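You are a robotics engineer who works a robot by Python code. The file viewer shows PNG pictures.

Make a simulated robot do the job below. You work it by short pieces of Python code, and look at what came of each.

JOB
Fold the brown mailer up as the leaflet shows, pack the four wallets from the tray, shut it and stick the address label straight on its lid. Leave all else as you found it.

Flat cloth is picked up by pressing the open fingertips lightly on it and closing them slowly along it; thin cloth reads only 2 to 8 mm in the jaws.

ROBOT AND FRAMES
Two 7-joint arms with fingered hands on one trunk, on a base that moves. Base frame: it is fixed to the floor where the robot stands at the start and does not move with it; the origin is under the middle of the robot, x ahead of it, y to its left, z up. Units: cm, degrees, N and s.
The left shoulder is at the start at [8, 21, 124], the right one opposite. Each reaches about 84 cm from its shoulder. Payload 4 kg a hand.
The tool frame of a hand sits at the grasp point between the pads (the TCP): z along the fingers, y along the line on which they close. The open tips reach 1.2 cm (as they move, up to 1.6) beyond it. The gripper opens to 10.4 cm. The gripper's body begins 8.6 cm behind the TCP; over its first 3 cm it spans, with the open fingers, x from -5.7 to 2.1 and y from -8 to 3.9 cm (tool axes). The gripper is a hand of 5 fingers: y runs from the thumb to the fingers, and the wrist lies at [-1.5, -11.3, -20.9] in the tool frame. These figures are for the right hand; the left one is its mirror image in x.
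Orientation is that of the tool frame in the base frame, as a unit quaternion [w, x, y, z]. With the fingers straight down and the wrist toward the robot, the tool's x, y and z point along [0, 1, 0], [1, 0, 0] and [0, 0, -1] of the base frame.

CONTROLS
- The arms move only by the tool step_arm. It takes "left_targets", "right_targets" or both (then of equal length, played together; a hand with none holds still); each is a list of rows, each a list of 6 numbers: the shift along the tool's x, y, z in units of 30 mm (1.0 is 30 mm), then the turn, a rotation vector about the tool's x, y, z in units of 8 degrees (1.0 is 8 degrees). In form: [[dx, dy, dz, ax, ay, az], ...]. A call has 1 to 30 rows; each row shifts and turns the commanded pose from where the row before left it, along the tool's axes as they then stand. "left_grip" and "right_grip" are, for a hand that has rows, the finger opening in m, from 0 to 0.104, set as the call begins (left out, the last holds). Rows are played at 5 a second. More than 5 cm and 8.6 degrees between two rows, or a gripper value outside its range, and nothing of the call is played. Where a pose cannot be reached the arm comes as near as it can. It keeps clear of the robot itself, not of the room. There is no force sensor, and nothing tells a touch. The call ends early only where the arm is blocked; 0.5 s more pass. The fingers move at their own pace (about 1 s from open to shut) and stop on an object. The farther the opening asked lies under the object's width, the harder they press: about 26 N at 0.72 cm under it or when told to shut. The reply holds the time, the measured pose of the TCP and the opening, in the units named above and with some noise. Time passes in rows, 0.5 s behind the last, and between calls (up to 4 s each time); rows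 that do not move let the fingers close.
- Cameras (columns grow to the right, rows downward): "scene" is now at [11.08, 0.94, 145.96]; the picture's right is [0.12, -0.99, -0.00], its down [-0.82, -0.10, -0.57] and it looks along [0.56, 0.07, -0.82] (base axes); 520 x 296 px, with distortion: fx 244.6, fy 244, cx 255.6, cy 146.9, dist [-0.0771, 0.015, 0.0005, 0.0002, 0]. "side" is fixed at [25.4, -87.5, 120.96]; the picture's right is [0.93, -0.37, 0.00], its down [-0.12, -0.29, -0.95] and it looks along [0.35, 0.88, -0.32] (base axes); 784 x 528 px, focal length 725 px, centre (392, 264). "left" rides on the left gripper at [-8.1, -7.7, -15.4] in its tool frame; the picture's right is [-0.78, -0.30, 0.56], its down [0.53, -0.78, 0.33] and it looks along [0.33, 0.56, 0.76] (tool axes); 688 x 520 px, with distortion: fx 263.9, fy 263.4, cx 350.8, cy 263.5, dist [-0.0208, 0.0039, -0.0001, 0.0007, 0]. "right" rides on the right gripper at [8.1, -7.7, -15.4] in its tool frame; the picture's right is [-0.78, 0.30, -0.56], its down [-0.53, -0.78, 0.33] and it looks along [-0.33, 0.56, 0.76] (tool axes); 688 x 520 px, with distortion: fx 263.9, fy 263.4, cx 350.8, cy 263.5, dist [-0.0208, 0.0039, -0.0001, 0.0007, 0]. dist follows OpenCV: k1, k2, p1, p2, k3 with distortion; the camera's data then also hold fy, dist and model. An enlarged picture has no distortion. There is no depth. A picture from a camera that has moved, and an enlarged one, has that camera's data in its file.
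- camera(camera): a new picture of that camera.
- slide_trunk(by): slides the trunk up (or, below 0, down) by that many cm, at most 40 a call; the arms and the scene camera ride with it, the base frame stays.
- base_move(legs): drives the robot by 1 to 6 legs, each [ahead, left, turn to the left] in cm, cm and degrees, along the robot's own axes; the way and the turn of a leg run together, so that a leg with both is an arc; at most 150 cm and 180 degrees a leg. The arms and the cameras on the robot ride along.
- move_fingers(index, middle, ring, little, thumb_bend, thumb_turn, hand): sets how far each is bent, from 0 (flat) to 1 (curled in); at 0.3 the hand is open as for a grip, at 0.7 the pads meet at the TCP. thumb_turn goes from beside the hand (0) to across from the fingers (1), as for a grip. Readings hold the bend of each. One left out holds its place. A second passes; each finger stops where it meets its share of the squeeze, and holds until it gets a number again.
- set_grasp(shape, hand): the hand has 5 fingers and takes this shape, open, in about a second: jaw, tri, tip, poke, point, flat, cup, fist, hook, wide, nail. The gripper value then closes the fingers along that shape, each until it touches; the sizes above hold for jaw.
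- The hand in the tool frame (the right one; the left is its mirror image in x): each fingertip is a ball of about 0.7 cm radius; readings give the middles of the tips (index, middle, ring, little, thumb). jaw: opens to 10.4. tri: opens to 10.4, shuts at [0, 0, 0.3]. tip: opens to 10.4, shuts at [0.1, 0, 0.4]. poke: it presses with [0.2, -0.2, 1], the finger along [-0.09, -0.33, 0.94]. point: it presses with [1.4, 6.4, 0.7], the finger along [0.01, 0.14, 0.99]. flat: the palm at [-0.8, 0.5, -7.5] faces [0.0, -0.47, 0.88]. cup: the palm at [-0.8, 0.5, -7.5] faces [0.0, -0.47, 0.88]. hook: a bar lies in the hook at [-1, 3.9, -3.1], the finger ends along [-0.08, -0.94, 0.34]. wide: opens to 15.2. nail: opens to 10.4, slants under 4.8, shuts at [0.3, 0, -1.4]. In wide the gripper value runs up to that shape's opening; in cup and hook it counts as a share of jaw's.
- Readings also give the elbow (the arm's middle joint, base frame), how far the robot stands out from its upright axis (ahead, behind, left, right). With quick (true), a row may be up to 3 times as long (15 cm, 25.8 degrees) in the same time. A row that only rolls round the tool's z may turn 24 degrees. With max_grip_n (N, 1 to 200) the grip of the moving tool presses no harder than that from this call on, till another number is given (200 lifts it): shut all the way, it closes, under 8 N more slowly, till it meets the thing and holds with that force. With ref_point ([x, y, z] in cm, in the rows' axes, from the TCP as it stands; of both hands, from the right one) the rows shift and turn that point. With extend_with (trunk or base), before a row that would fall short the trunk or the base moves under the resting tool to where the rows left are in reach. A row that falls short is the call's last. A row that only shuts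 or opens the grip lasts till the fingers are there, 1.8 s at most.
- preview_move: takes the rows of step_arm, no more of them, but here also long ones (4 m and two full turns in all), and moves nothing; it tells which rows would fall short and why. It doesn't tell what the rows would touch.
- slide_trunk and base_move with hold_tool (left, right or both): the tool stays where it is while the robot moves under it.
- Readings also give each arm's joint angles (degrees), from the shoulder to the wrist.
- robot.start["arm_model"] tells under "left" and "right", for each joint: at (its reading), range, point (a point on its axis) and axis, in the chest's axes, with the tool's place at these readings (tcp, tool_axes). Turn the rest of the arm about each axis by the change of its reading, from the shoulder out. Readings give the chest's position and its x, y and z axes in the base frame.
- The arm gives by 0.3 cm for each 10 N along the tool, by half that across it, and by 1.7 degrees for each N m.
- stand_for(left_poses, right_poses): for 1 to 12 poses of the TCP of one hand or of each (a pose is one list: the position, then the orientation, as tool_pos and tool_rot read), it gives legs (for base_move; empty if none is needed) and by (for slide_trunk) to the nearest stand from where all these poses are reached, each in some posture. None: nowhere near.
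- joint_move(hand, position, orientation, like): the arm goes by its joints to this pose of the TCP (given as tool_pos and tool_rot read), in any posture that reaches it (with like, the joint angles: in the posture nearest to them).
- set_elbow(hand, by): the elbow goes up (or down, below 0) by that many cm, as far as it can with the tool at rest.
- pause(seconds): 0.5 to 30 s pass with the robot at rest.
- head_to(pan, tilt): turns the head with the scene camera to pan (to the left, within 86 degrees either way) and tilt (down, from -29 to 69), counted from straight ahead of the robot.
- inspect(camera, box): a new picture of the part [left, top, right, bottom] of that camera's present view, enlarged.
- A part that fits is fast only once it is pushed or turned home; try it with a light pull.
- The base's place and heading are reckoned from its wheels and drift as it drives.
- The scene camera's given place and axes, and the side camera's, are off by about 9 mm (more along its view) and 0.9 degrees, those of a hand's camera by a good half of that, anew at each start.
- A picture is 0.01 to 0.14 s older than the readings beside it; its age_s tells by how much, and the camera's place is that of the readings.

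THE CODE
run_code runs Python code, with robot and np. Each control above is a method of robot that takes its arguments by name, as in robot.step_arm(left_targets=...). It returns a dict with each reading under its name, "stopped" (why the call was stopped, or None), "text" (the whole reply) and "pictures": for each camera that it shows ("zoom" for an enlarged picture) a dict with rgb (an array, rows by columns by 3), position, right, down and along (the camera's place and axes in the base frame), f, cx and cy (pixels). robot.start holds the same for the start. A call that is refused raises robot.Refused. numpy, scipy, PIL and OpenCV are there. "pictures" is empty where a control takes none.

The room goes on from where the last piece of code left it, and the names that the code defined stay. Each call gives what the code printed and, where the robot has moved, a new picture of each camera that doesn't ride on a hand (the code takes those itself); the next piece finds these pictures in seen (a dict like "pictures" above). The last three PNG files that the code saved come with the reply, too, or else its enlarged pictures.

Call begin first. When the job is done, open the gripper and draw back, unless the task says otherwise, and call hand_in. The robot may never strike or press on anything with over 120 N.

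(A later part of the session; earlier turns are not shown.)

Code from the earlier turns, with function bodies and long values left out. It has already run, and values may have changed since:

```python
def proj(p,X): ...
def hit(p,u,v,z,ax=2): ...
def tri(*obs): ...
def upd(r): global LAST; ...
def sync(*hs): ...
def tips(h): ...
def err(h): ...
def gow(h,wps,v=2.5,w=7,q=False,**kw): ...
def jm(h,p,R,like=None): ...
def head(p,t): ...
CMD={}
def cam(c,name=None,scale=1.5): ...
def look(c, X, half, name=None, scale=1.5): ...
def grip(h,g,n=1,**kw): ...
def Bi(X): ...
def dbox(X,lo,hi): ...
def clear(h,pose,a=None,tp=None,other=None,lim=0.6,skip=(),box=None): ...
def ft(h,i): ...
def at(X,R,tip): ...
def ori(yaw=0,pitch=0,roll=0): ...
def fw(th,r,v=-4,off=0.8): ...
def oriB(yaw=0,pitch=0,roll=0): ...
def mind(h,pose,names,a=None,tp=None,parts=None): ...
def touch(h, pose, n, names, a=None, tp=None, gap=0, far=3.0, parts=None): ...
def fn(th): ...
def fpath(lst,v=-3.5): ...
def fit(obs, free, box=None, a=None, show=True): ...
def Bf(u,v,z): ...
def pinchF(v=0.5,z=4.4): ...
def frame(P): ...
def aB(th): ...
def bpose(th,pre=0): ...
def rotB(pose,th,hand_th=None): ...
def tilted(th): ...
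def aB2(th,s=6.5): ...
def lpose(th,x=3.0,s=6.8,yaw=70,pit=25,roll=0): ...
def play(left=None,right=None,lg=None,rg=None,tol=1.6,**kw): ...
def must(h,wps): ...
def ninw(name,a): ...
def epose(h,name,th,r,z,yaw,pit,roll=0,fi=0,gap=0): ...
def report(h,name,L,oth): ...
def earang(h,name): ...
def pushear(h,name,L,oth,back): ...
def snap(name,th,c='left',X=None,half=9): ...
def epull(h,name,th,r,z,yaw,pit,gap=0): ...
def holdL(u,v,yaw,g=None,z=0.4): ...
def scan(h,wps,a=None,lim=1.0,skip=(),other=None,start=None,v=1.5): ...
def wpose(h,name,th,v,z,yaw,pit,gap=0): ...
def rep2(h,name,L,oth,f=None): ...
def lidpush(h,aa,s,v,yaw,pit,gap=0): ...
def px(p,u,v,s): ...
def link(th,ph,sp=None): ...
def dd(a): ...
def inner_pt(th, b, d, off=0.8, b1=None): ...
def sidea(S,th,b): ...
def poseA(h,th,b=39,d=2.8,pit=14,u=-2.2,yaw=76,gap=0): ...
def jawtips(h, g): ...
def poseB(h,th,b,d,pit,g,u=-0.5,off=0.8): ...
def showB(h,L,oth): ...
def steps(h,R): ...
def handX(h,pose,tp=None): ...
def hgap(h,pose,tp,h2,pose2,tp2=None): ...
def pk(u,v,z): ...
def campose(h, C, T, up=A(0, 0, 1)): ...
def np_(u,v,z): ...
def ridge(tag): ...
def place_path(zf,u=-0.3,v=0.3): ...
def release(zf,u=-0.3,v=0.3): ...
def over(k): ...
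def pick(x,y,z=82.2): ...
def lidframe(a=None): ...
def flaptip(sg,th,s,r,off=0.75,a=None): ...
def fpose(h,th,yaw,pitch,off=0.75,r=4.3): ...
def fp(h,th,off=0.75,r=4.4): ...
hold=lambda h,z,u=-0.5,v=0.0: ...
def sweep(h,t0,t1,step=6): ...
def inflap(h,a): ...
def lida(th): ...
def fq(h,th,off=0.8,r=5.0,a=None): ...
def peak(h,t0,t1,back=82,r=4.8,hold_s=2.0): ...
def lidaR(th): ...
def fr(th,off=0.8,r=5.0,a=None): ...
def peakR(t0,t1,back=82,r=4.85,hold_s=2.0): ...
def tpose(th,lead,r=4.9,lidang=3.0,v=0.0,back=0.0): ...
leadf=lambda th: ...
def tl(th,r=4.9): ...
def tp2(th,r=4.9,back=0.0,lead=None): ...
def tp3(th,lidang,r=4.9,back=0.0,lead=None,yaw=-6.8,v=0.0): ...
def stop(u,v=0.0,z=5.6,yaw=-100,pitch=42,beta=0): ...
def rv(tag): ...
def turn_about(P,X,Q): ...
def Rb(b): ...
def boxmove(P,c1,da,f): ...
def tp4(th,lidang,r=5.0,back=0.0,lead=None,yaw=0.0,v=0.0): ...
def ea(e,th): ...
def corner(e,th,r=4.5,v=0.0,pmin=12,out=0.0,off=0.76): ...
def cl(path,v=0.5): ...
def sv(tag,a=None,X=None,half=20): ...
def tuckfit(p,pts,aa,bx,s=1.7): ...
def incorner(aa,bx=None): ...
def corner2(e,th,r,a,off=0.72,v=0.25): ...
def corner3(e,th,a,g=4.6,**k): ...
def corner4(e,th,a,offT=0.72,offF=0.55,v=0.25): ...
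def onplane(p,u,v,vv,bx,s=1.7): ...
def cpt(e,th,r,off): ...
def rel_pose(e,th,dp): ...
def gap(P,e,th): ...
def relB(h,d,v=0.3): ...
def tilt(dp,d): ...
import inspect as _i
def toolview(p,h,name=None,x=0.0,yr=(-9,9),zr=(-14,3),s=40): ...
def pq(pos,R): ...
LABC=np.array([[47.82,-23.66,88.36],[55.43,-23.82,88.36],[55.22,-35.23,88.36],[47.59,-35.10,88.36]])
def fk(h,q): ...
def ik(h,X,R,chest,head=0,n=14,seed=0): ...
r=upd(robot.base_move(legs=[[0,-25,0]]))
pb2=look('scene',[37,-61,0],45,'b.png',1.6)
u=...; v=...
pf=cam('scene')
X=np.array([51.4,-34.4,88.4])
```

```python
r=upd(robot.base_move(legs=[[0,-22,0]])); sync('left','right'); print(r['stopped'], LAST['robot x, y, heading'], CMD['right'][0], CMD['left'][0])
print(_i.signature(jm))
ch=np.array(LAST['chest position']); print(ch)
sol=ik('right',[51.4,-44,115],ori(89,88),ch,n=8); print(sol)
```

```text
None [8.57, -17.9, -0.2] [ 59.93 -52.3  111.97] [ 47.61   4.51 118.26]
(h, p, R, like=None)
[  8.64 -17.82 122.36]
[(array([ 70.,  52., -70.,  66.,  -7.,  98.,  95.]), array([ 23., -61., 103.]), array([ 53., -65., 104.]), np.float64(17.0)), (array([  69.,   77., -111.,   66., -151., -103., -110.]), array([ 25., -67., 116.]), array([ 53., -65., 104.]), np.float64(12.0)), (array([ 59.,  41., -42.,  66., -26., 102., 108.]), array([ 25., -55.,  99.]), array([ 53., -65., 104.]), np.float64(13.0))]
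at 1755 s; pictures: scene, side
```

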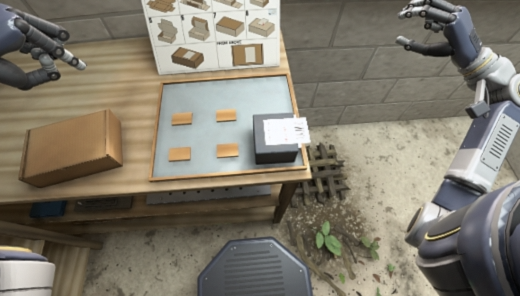

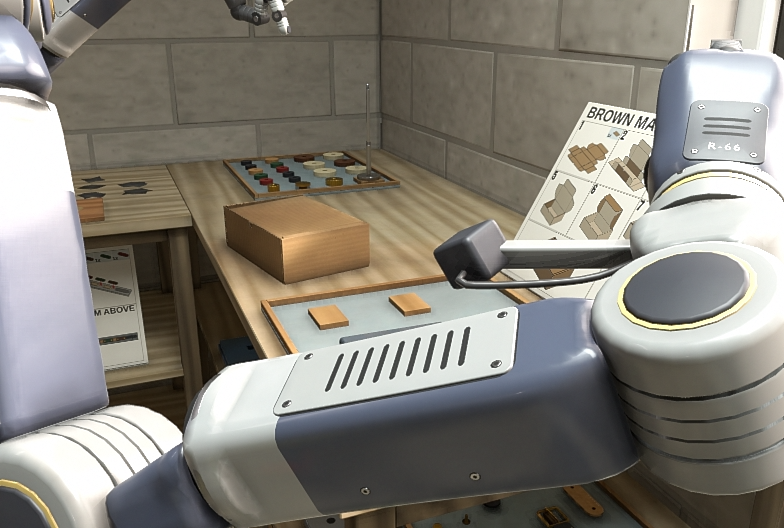

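```python
jm('right',np.array([51.4,-44,115.]),ori(89,90),like=[68,48,-62,66,-12,99,98])
print(LAST['right_joint angles'],LAST['right_elbow'],err('right'))
head(-22,58)
```

```text
right jm [ 51.4  -44.03 115.02] [ 0.   -0.03  0.02] 0.14 [72.5, 59.3, -85.4, 66.5, 6.5, 98.1, 86.0]
[72.5, 59.3, -85.4, 66.5, 6.5, 98.1, 86.0] [22.36, -64.05, 107.37] (array([ 0.  , -0.03,  0.02]), np.float64(0.14))
at 1761 s; pictures: scene, side
```

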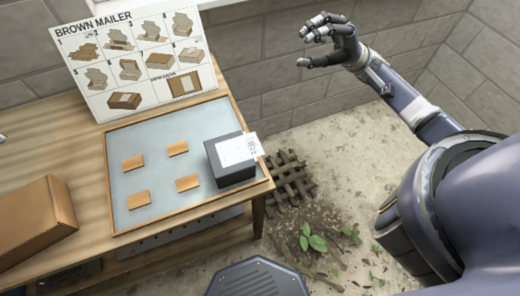

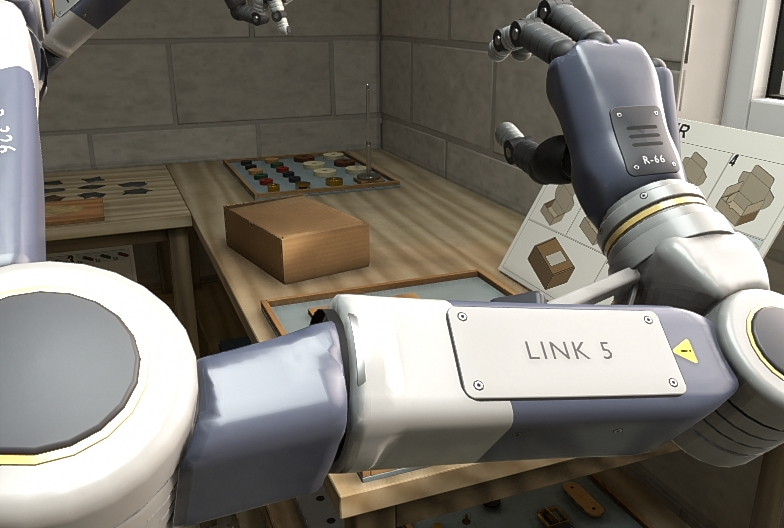

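```python
print(LAST['left_elbow'], fk('left',LAST['left_joint angles'])[2]+np.array(LAST['chest position']))
r=upd(robot.slide_trunk(by=-12)); sync('left','right'); print(r['stopped'],CMD['right'][0],CMD['left'][0],LAST['left_elbow'])
```

```text
[12.58, 30.48, 110.44] [[ 16.55   3.13 129.43]
 [ 16.56   3.13 122.43]
 [ 15.93  11.5  119.2 ]
 [ 12.77  30.52 110.64]
 [ 19.38  26.45 116.64]
 [ 34.86  21.78 129.07]
 [ 39.15  16.69 126.91]]
None [ 51.33 -43.93 103.18] [ 47.63   4.37 106.3 ] [12.83, 30.57, 98.65]
at 1763 s; pictures: scene, side
```

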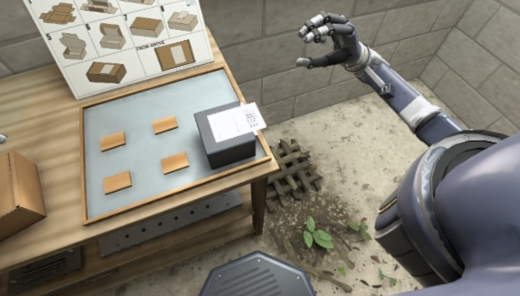

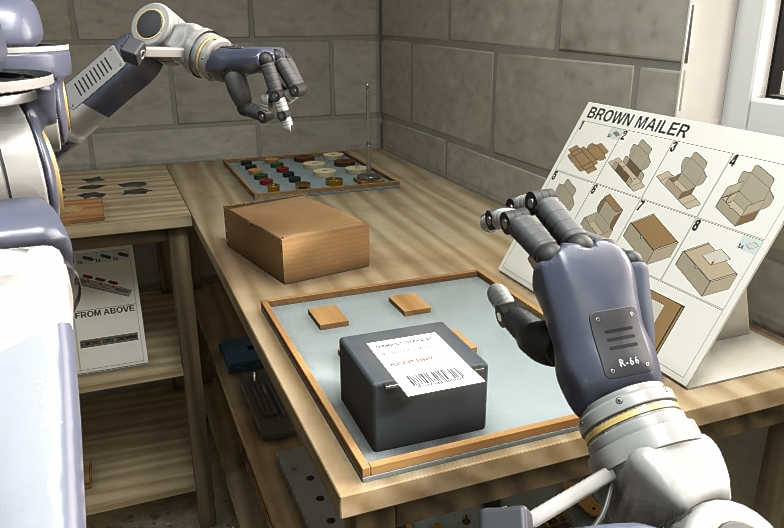

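```python
r=upd(robot.slide_trunk(by=-13)); sync('left','right'); print(r['stopped'],CMD['right'][0],CMD['left'][0],LAST['right_elbow'])
head(-22,42)
ps=look('scene',[51.5,-34,88.4],14,'a.png',2)
pr=cam('right','b.png',1.5)
pd=look('side',[51.5,-36,88.4],12,'c.png',1.3)
print(proj(ps,LABC)*2)
print(tips('right'))
```

```text
None [ 51.37 -44.08  90.13] [47.63  4.56 93.26] [22.42, -64.22, 82.01]
[[176.62 510.96]
 [118.52 301.98]
 [512.28 202.94]
 [614.52 386.2 ]]
[[ 50.54 -43.53  92.84]
 [ 52.26 -43.57  92.9 ]
 [ 53.8  -49.46  89.5 ]
 [ 54.93 -50.14  89.32]
 [ 51.4  -43.71  87.4 ]]
at 1767 s; pictures: scene, side, a.png, b.png, c.png
```

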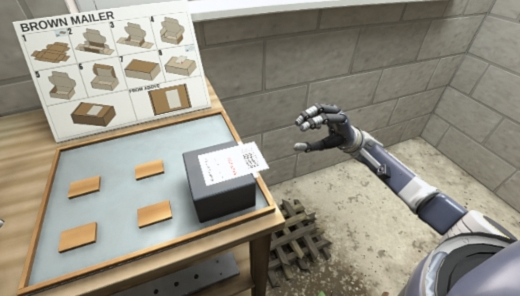

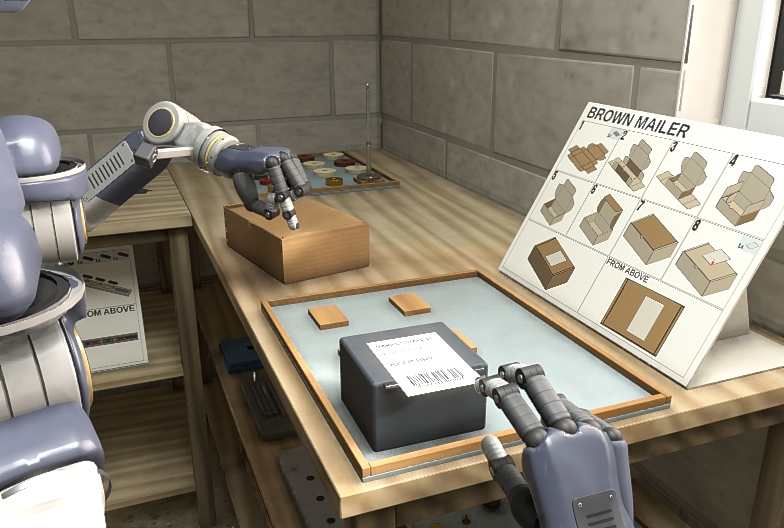

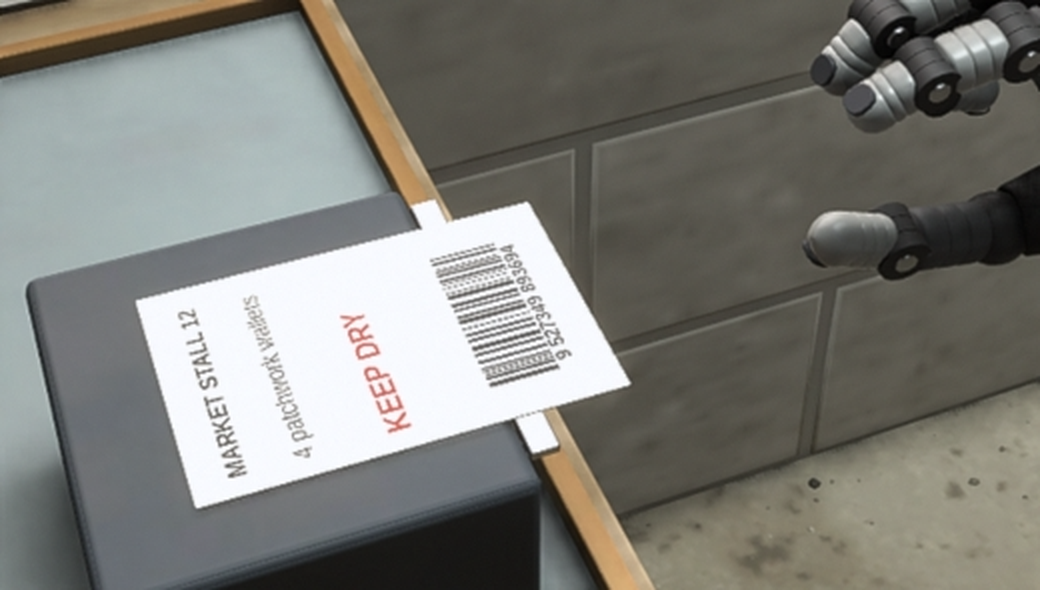

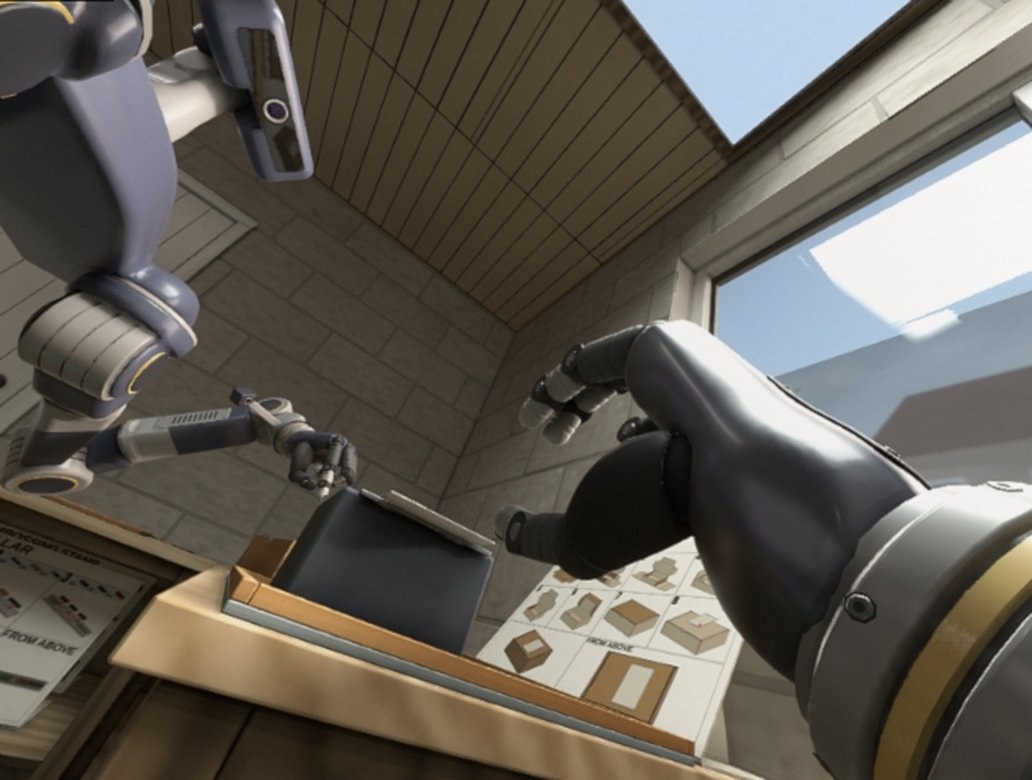

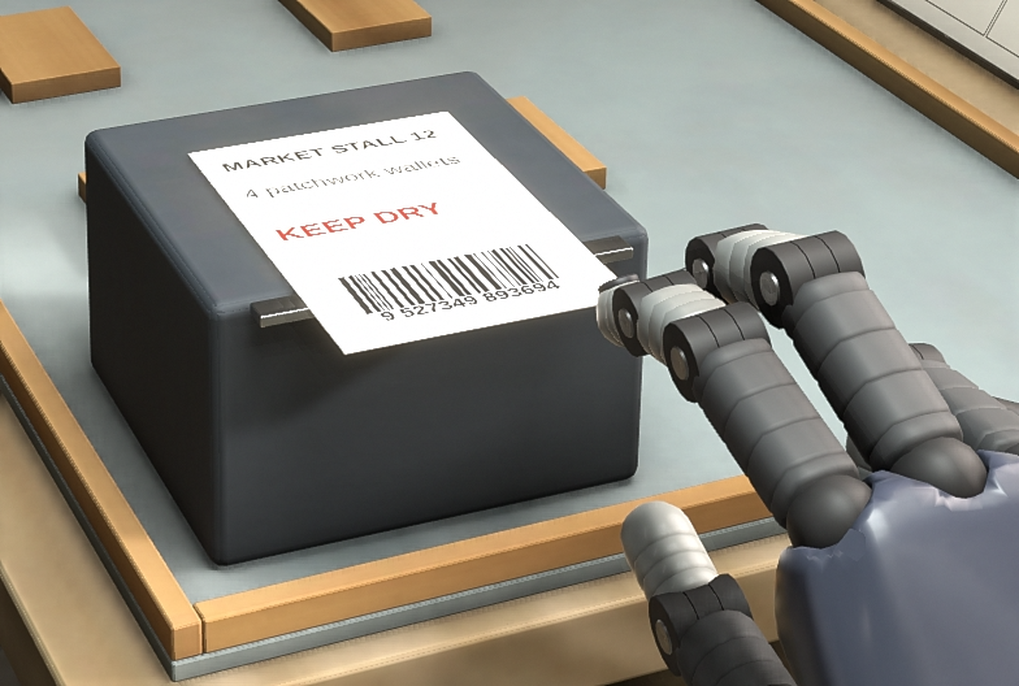

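```python
cs3=[(196,508),(136,300),(528,202),(631,383)]
print(np.array([hit(ps,u/2,v/2,88.36) for u,v in cs3]).round(2))
gow('right',[(np.array([51.4,-40.0,88.4]),ori(89,90))],v=0.8)
print(LAST['right_joint angles'])
pr=look('right',[51.4,-36.5,88.4],7,'b.png',1.6)
ps=look('scene',[51.5,-35,88.4],11,'a.png',2)
pd=look('side',[51.5,-36,88.4],8,'c.png',1.3)
print(tips('right'))
```

```text
[[ 47.73 -24.12  88.36]
 [ 55.32 -24.28  88.36]
 [ 55.08 -35.67  88.36]
 [ 47.53 -35.54  88.36]]
right at [ 51.48 -39.82  88.41] err [0.08 0.18 0.01] 0.03
[71.6, 56.0, -87.4, 70.9, 3.8, 93.4, 82.0]
[[ 50.6  -39.39  91.08]
 [ 52.32 -39.43  91.14]
 [ 53.87 -45.33  87.77]
 [ 55.   -46.02  87.59]
 [ 51.48 -39.59  85.64]]
at 1768 s; pictures: scene, side, b.png, a.png, c.png
```

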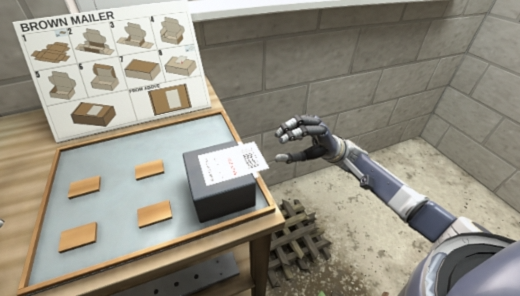

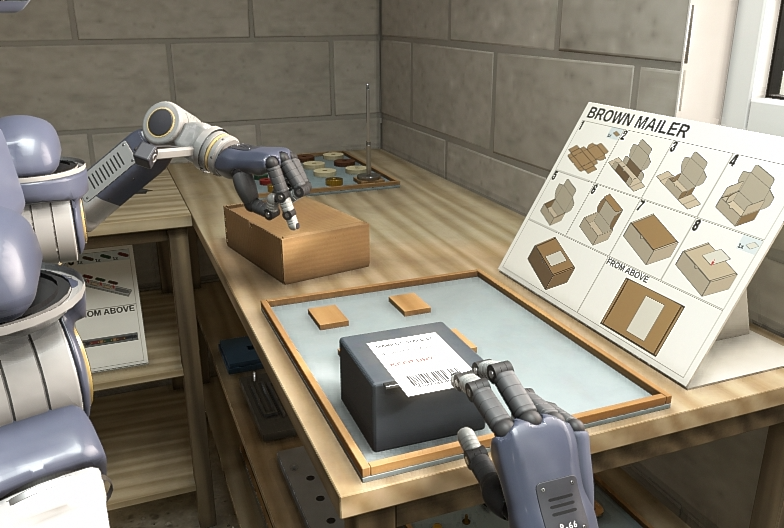

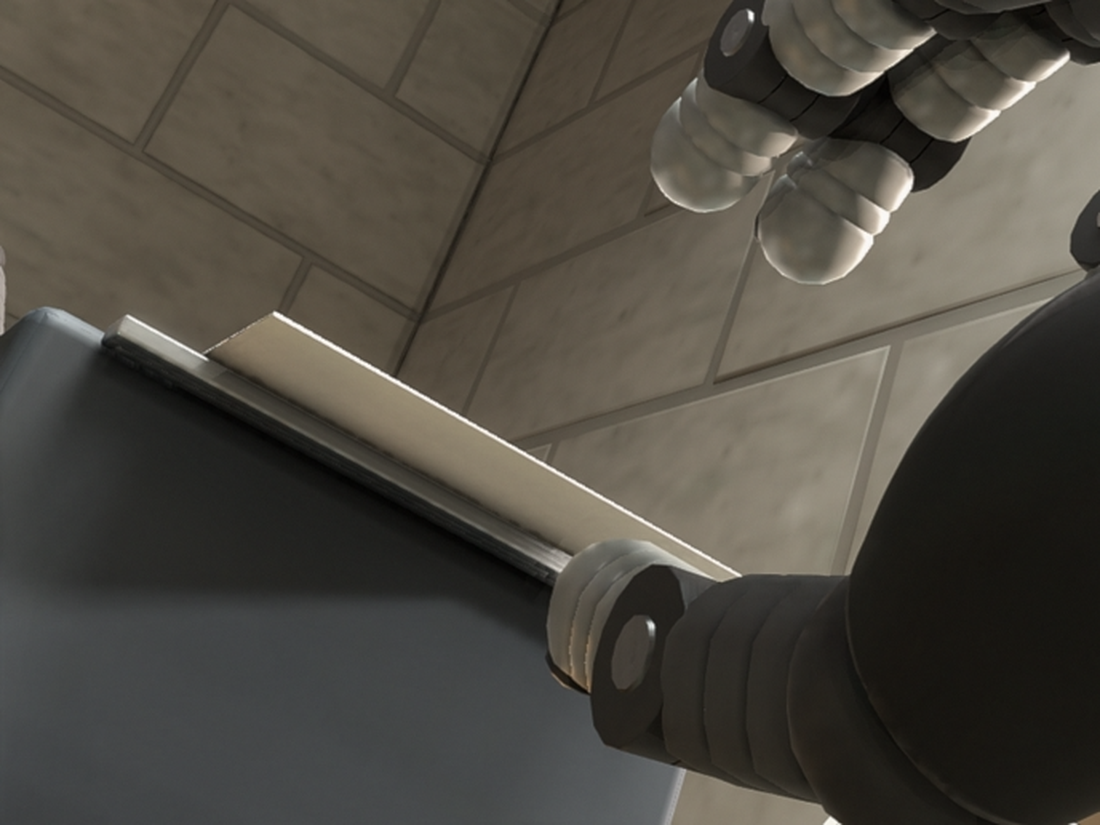

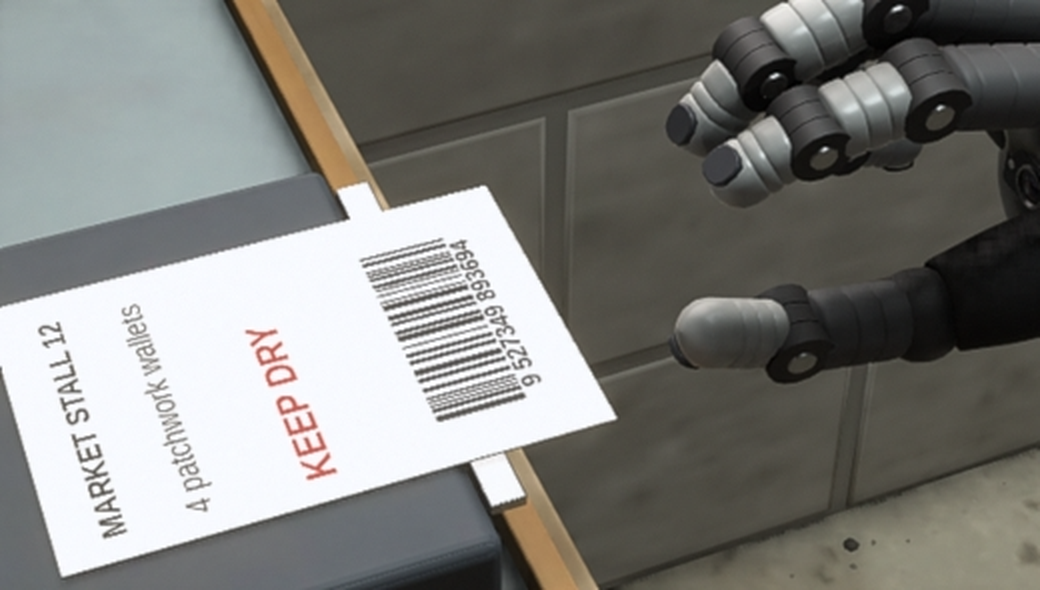

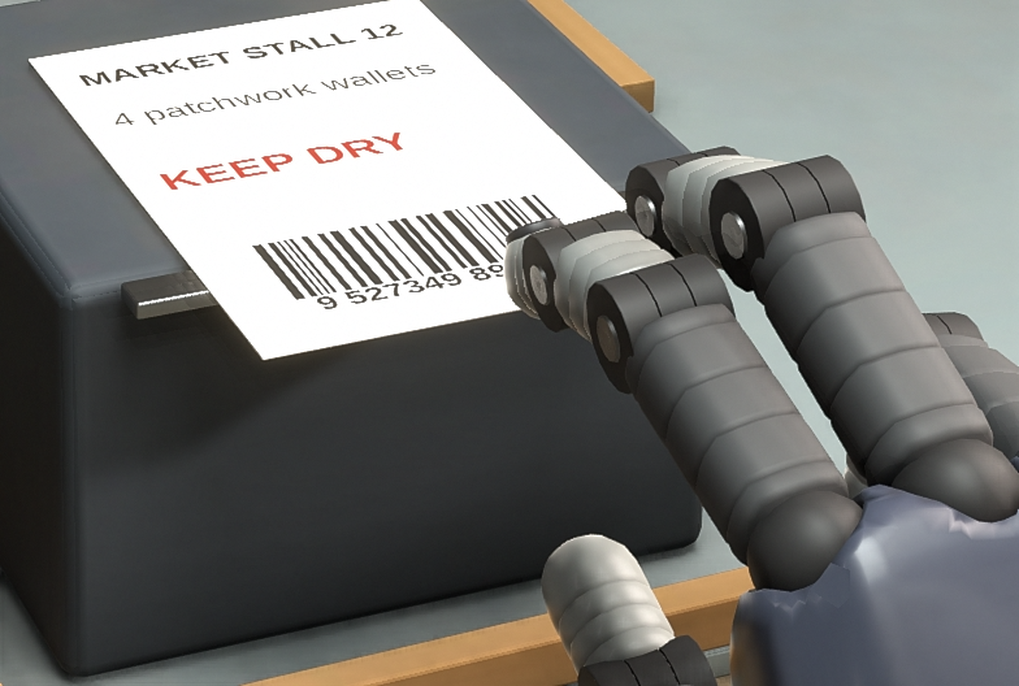

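```python
T=tips('right')
print('scene tips',(proj(ps,T[[0,1,4]])*2).round(0))
print('right tips',(proj(pr,T[[0,1,4]])*1.6).round(0))
print('side tips',(proj(pd,T[[0,1,4]])*1.3).round(0))
print('corner S+R',tri(px(ps,617,418,2),px(pr,275,312,1.6)))
print('index S+R',tri(px(ps,740,175,2),px(pr,703,160,1.6)),T[0])
print('middle S+R',tri(px(ps,702,127,2),px(pr,812,230,1.6)),T[1])
print('thumb S+side',tri(px(ps,707,331,2),px(pd,588,578,1.3)),T[4])
print('corner S+side',tri(px(ps,617,418,2),px(pd,264,359,1.3)))
```

```text
scene tips [[730. 176.]
 [696. 124.]
 [703. 328.]]
right tips [[693. 150.]
 [799. 215.]
 [618. 596.]]
side tips [[559. 300.]
 [664. 276.]
 [607. 613.]]
corner S+R (array([ 47.76, -35.63,  88.04]), [0.01, 0.01])
index S+R (array([ 50.68, -39.63,  90.93]), [0.04, 0.04]) [ 50.6  -39.39  91.08]
middle S+R (array([ 52.44, -39.63,  90.93]), [0.01, 0.01]) [ 52.32 -39.43  91.14]
thumb S+side (array([ 51.13, -39.41,  86.13]), [0.12, 0.12]) [ 51.48 -39.59  85.64]
corner S+side (array([ 47.48, -35.44,  88.58]), [0.11, 0.11])
at 1768 s; pictures: none, as the robot has not moved
```

```python
gow('right',[(np.array([51.45,-39.0,88.2]),ori(89,90))],v=0.5)
grip('right',2.2,5)
gow('right',[(np.array([51.45,-35.05,88.2]),ori(89,90))],v=0.4)
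pr=look('right',[51.4,-35,88.3],6,'b.png',1.6)
ps=look('scene',[51.5,-34,88.4],11,'a.png',2)
pd=look('side',[51.5,-35,88.4],8,'c.png',1.3)
print(tips('right'))
```

```text
right at [ 51.46 -38.92  88.14] err [ 0.01  0.08 -0.06] 0.27
right at [ 51.47 -34.96  88.05] err [ 0.02  0.09 -0.15] 0.13
[[ 50.58 -34.54  89.71]
 [ 52.38 -34.57  89.89]
 [ 53.84 -40.52  87.31]
 [ 54.99 -41.21  87.24]
 [ 51.44 -34.66  86.14]]
at 1773 s; pictures: scene, side, b.png, a.png, c.png
```

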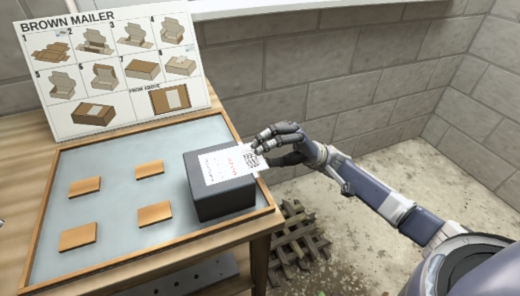

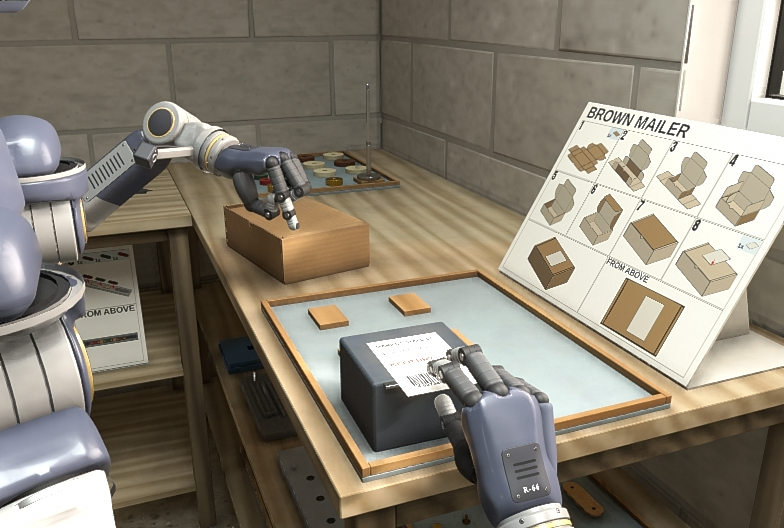

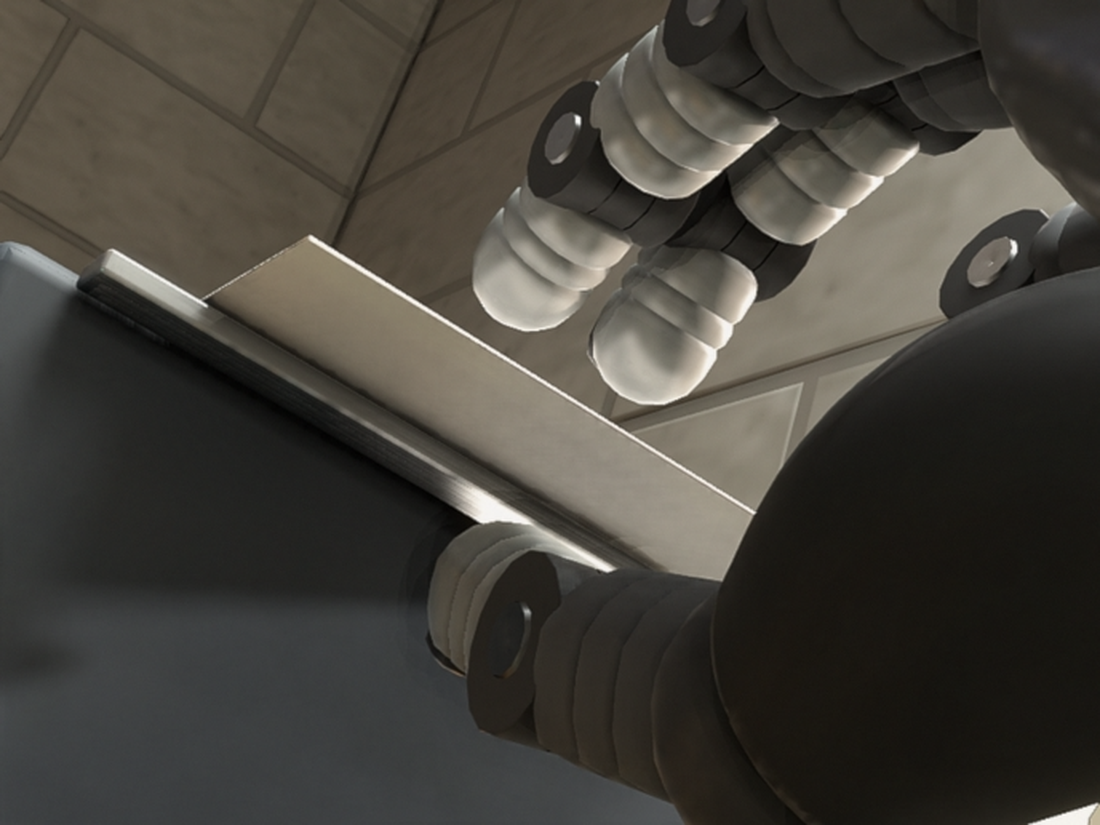

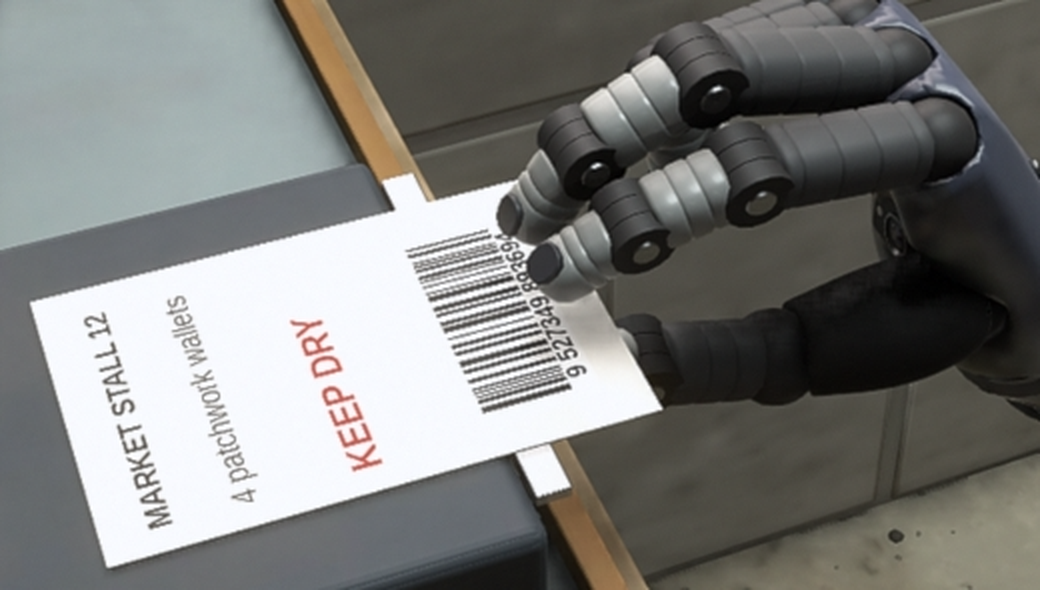

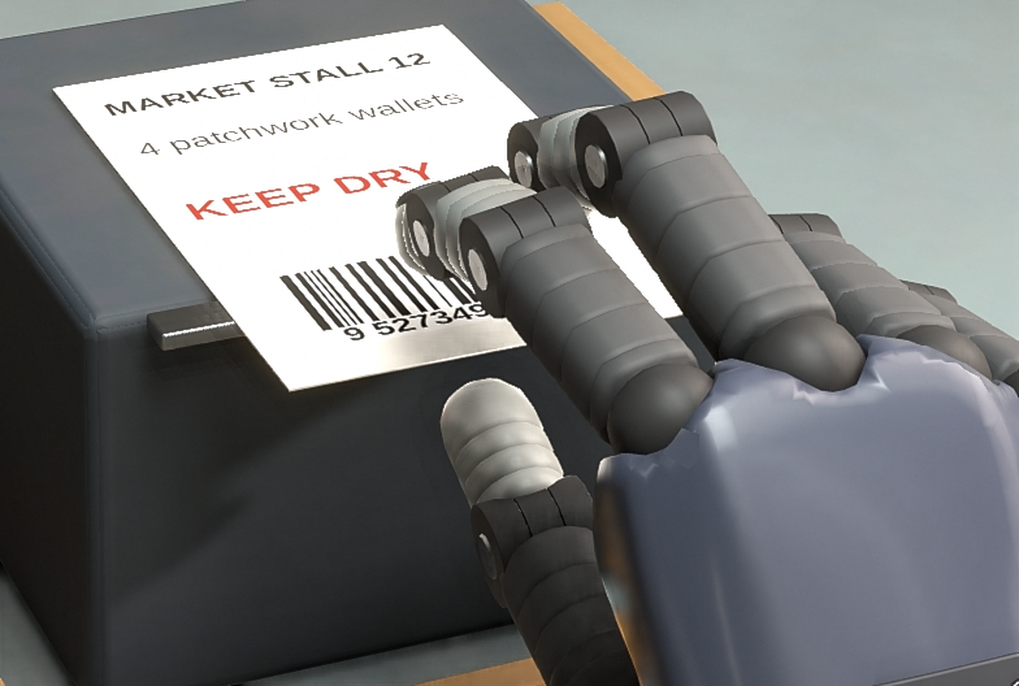

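```python
T=tips('right')
c_=tri(px(ps,663,409,2),px(pr,310,236,1.6))[0]; i_=tri(px(ps,563,272,2),px(pr,527,276,1.6))[0]; m_=tri(px(ps,529,214,2),px(pr,652,346,1.6))[0]
print(c_, i_-T[0], m_-T[1], 'corner rel', c_-((i_-T[0])+(m_-T[1]))/2)
gow('right',[(np.array([51.45,-35.0,88.35]),ori(89,90))],v=0.2)
grip('right',1.0,5,max_grip_n=10)
pr=look('right',[51.4,-35,88.3],6,'b.png',1.6)
ps=look('scene',[51.5,-34,88.4],11,'a.png',2)
print(tips('right'))
```

```text
[ 47.77 -35.66  88.1 ] [ 0.14 -0.12  0.01] [ 0.19 -0.08 -0.07] corner rel [ 47.6  -35.56  88.13]
right at [ 51.45 -34.83  88.17] err [ 0.    0.17 -0.18] 0.23
[[ 50.54 -34.45  89.37]
 [ 52.42 -34.43  89.41]
 [ 53.79 -40.35  87.46]
 [ 54.97 -41.1   87.37]
 [ 51.49 -34.49  86.85]]
at 1775 s; pictures: scene, side, b.png, a.png
```

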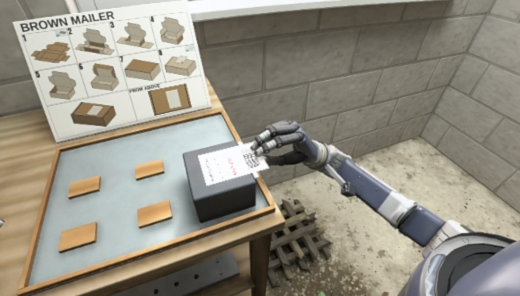

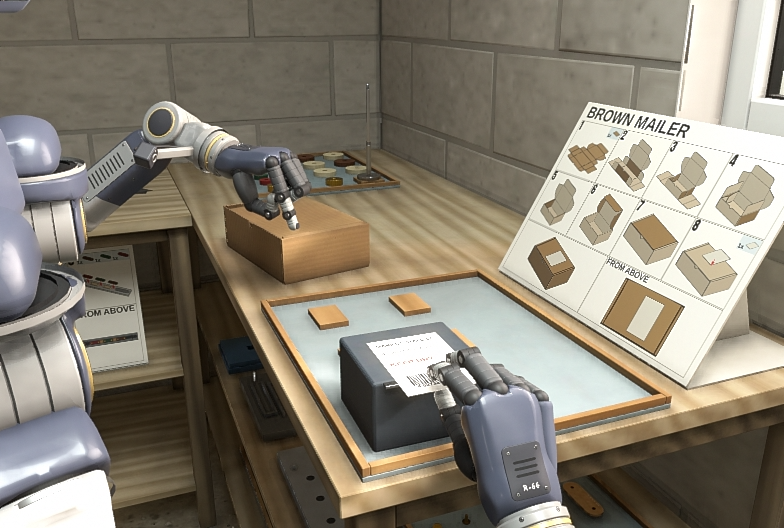

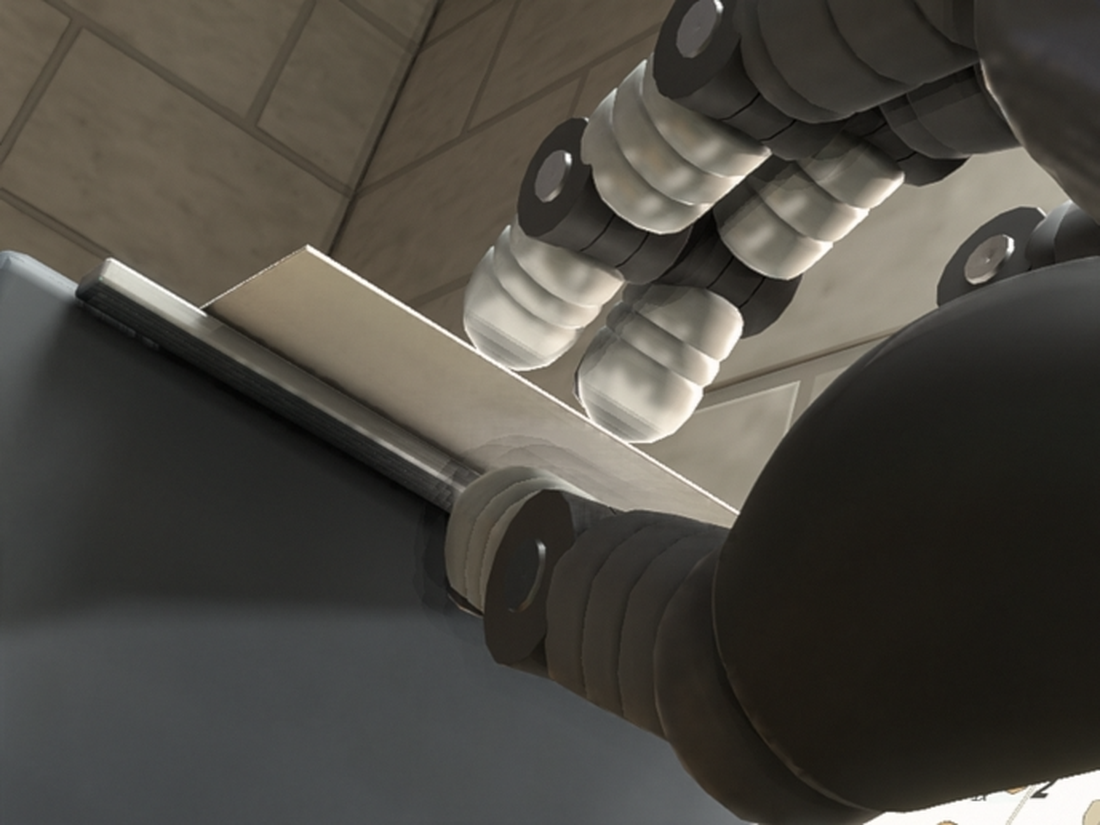

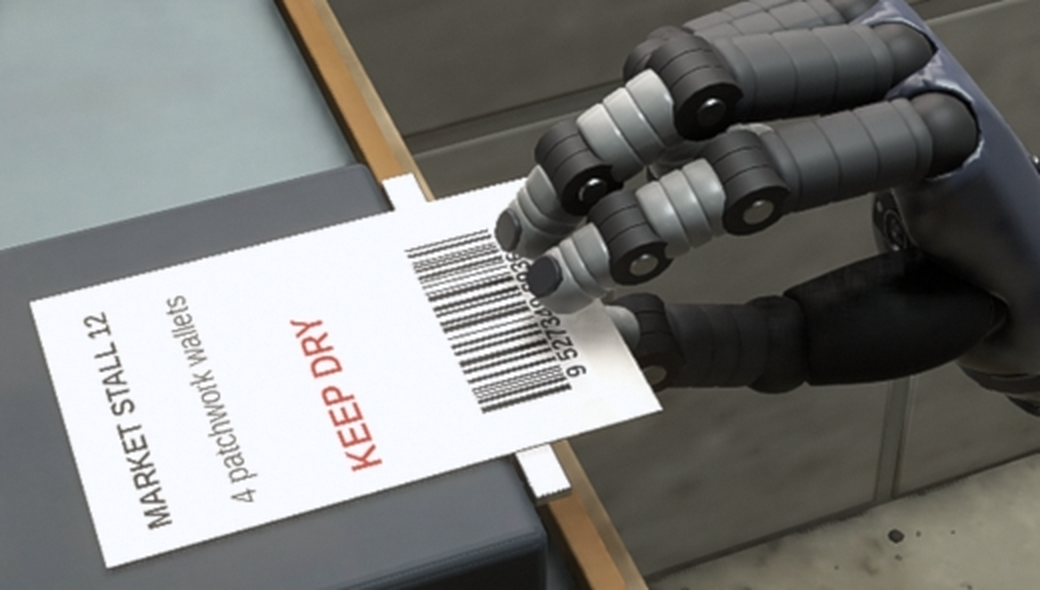

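```python
grip('right',0,8,max_grip_n=10)
pr=look('right',[51.4,-35,88.3],6,'b.png',1.6)
ps=look('scene',[51.5,-34,88.4],11,'a.png',2)
pd=look('side',[51.5,-32,88.4],9,'c.png',1.3)
print(tips('right'),LAST['right_grip_width'],LAST['right_fingertips'],err('right'))
```

```text
[[ 50.69 -34.37  88.54]
 [ 52.43 -34.39  88.66]
 [ 53.76 -41.39  87.52]
 [ 54.9  -41.88  87.34]
 [ 51.42 -34.58  87.57]] 0.0 [[0.75, 0.38, 0.42], [-0.99, 0.5, 0.43], [-2.46, -0.61, -6.54], [-3.61, -0.79, -7.01], [0.01, -0.59, 0.22]] (array([-0.02,  0.2 , -0.19]), np.float64(0.27))
at 1777 s; pictures: scene, side, b.png, a.png, c.png
```

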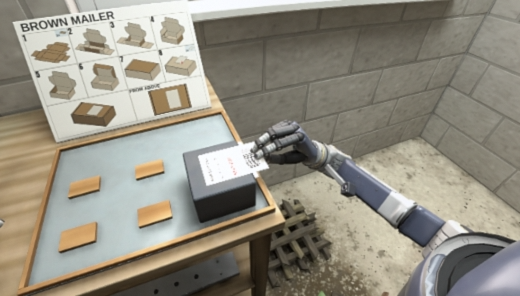

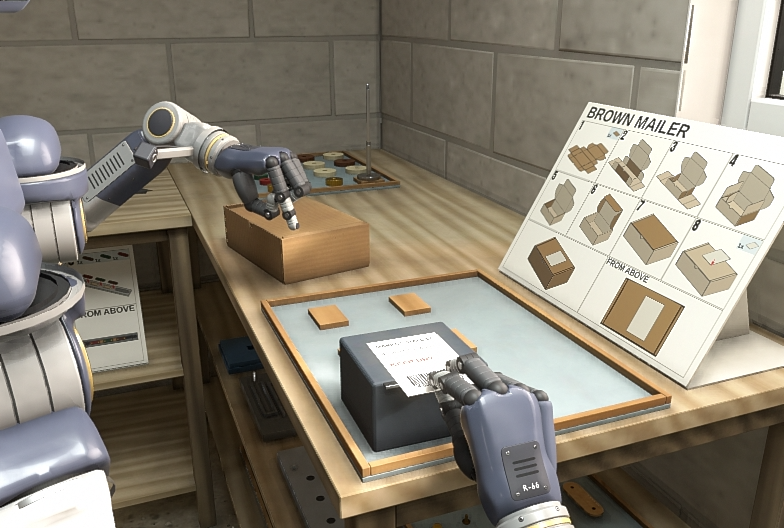

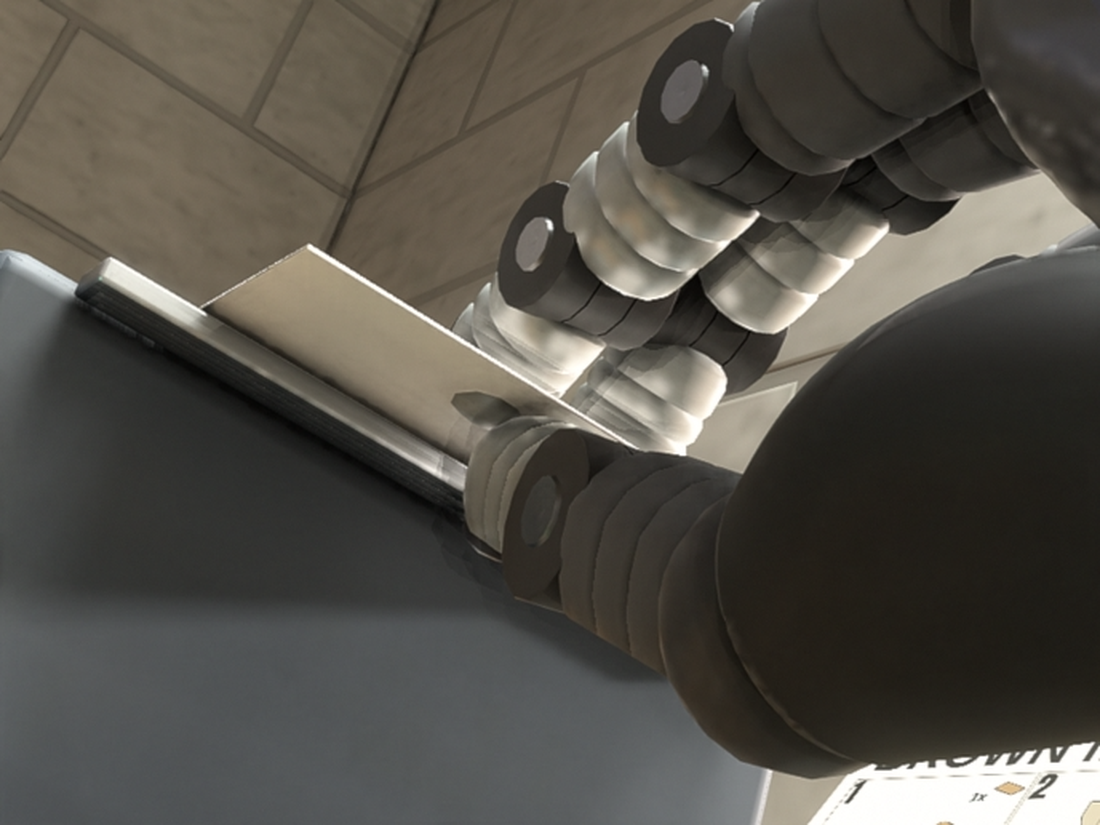

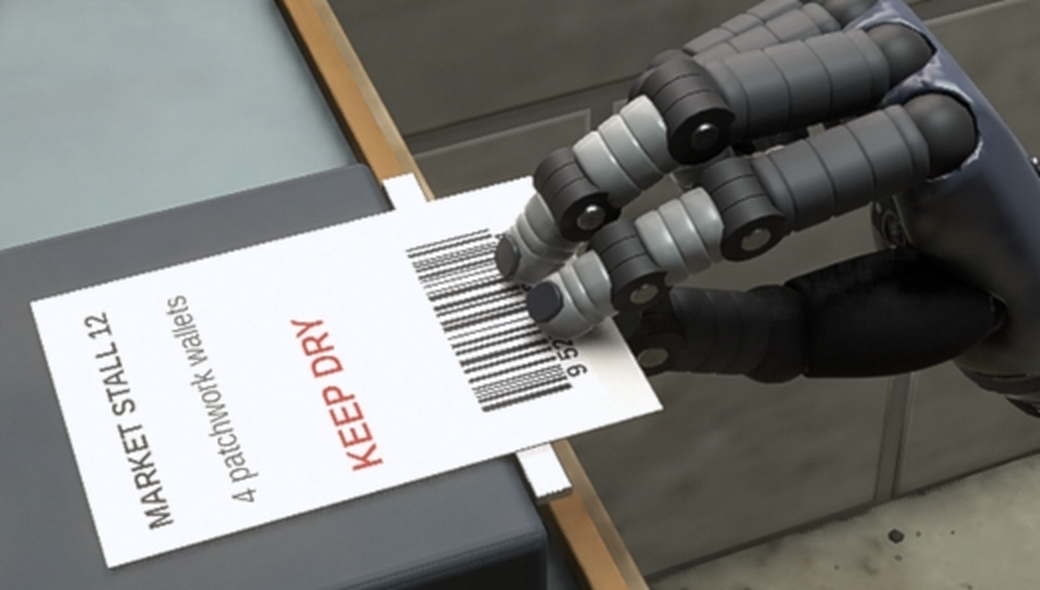

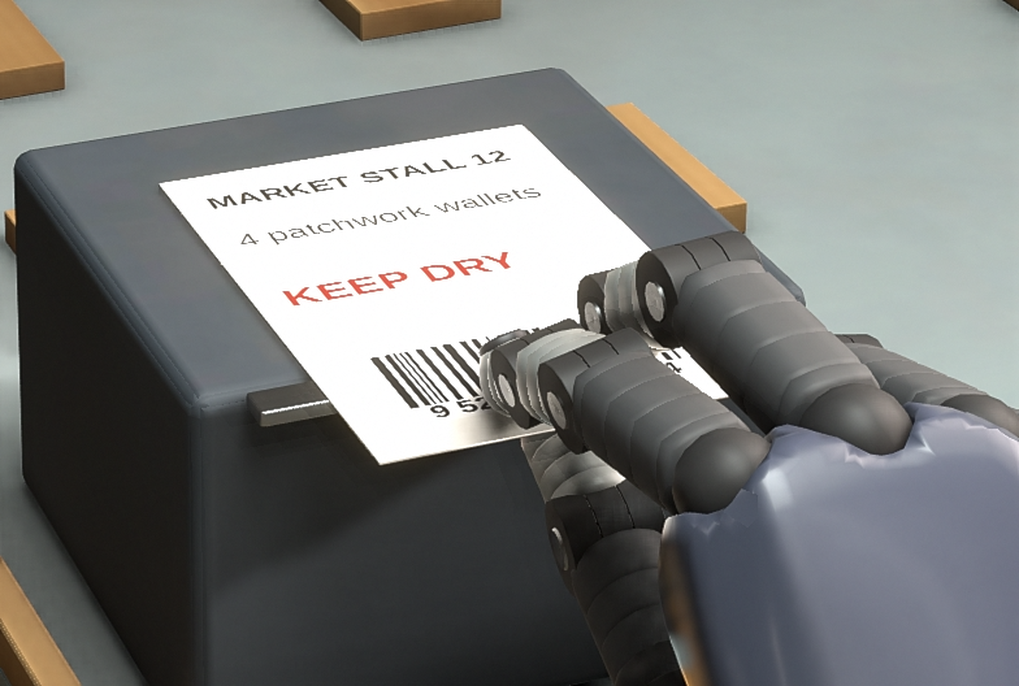

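```python
Pc=CMD['right']
gow('right',[(Pc[0]+np.array([0,-0.8,0.35]),Pc[1])],v=0.1)
pr=look('right',[51.4,-35,88.3],6,'b.png',1.6)
ps=look('scene',[51.5,-34,88.4],11,'a.png',2)
pd=look('side',[51.5,-32,88.4],9,'c.png',1.3)
print(LAST['right_grip_width'],LAST['right_fingertips'],err('right'))
```

```text
right at [ 51.57 -35.71  88.59] err [ 0.12  0.09 -0.11] 0.23
0.0 [[0.81, 0.48, 0.33], [-0.88, 0.41, 0.45], [-2.49, -0.32, -6.61], [-3.75, -0.48, -7.12], [0.01, -0.59, 0.22]] (array([ 0.12,  0.09, -0.11]), np.float64(0.23))
at 1780 s; pictures: scene, side, b.png, a.png, c.png
```

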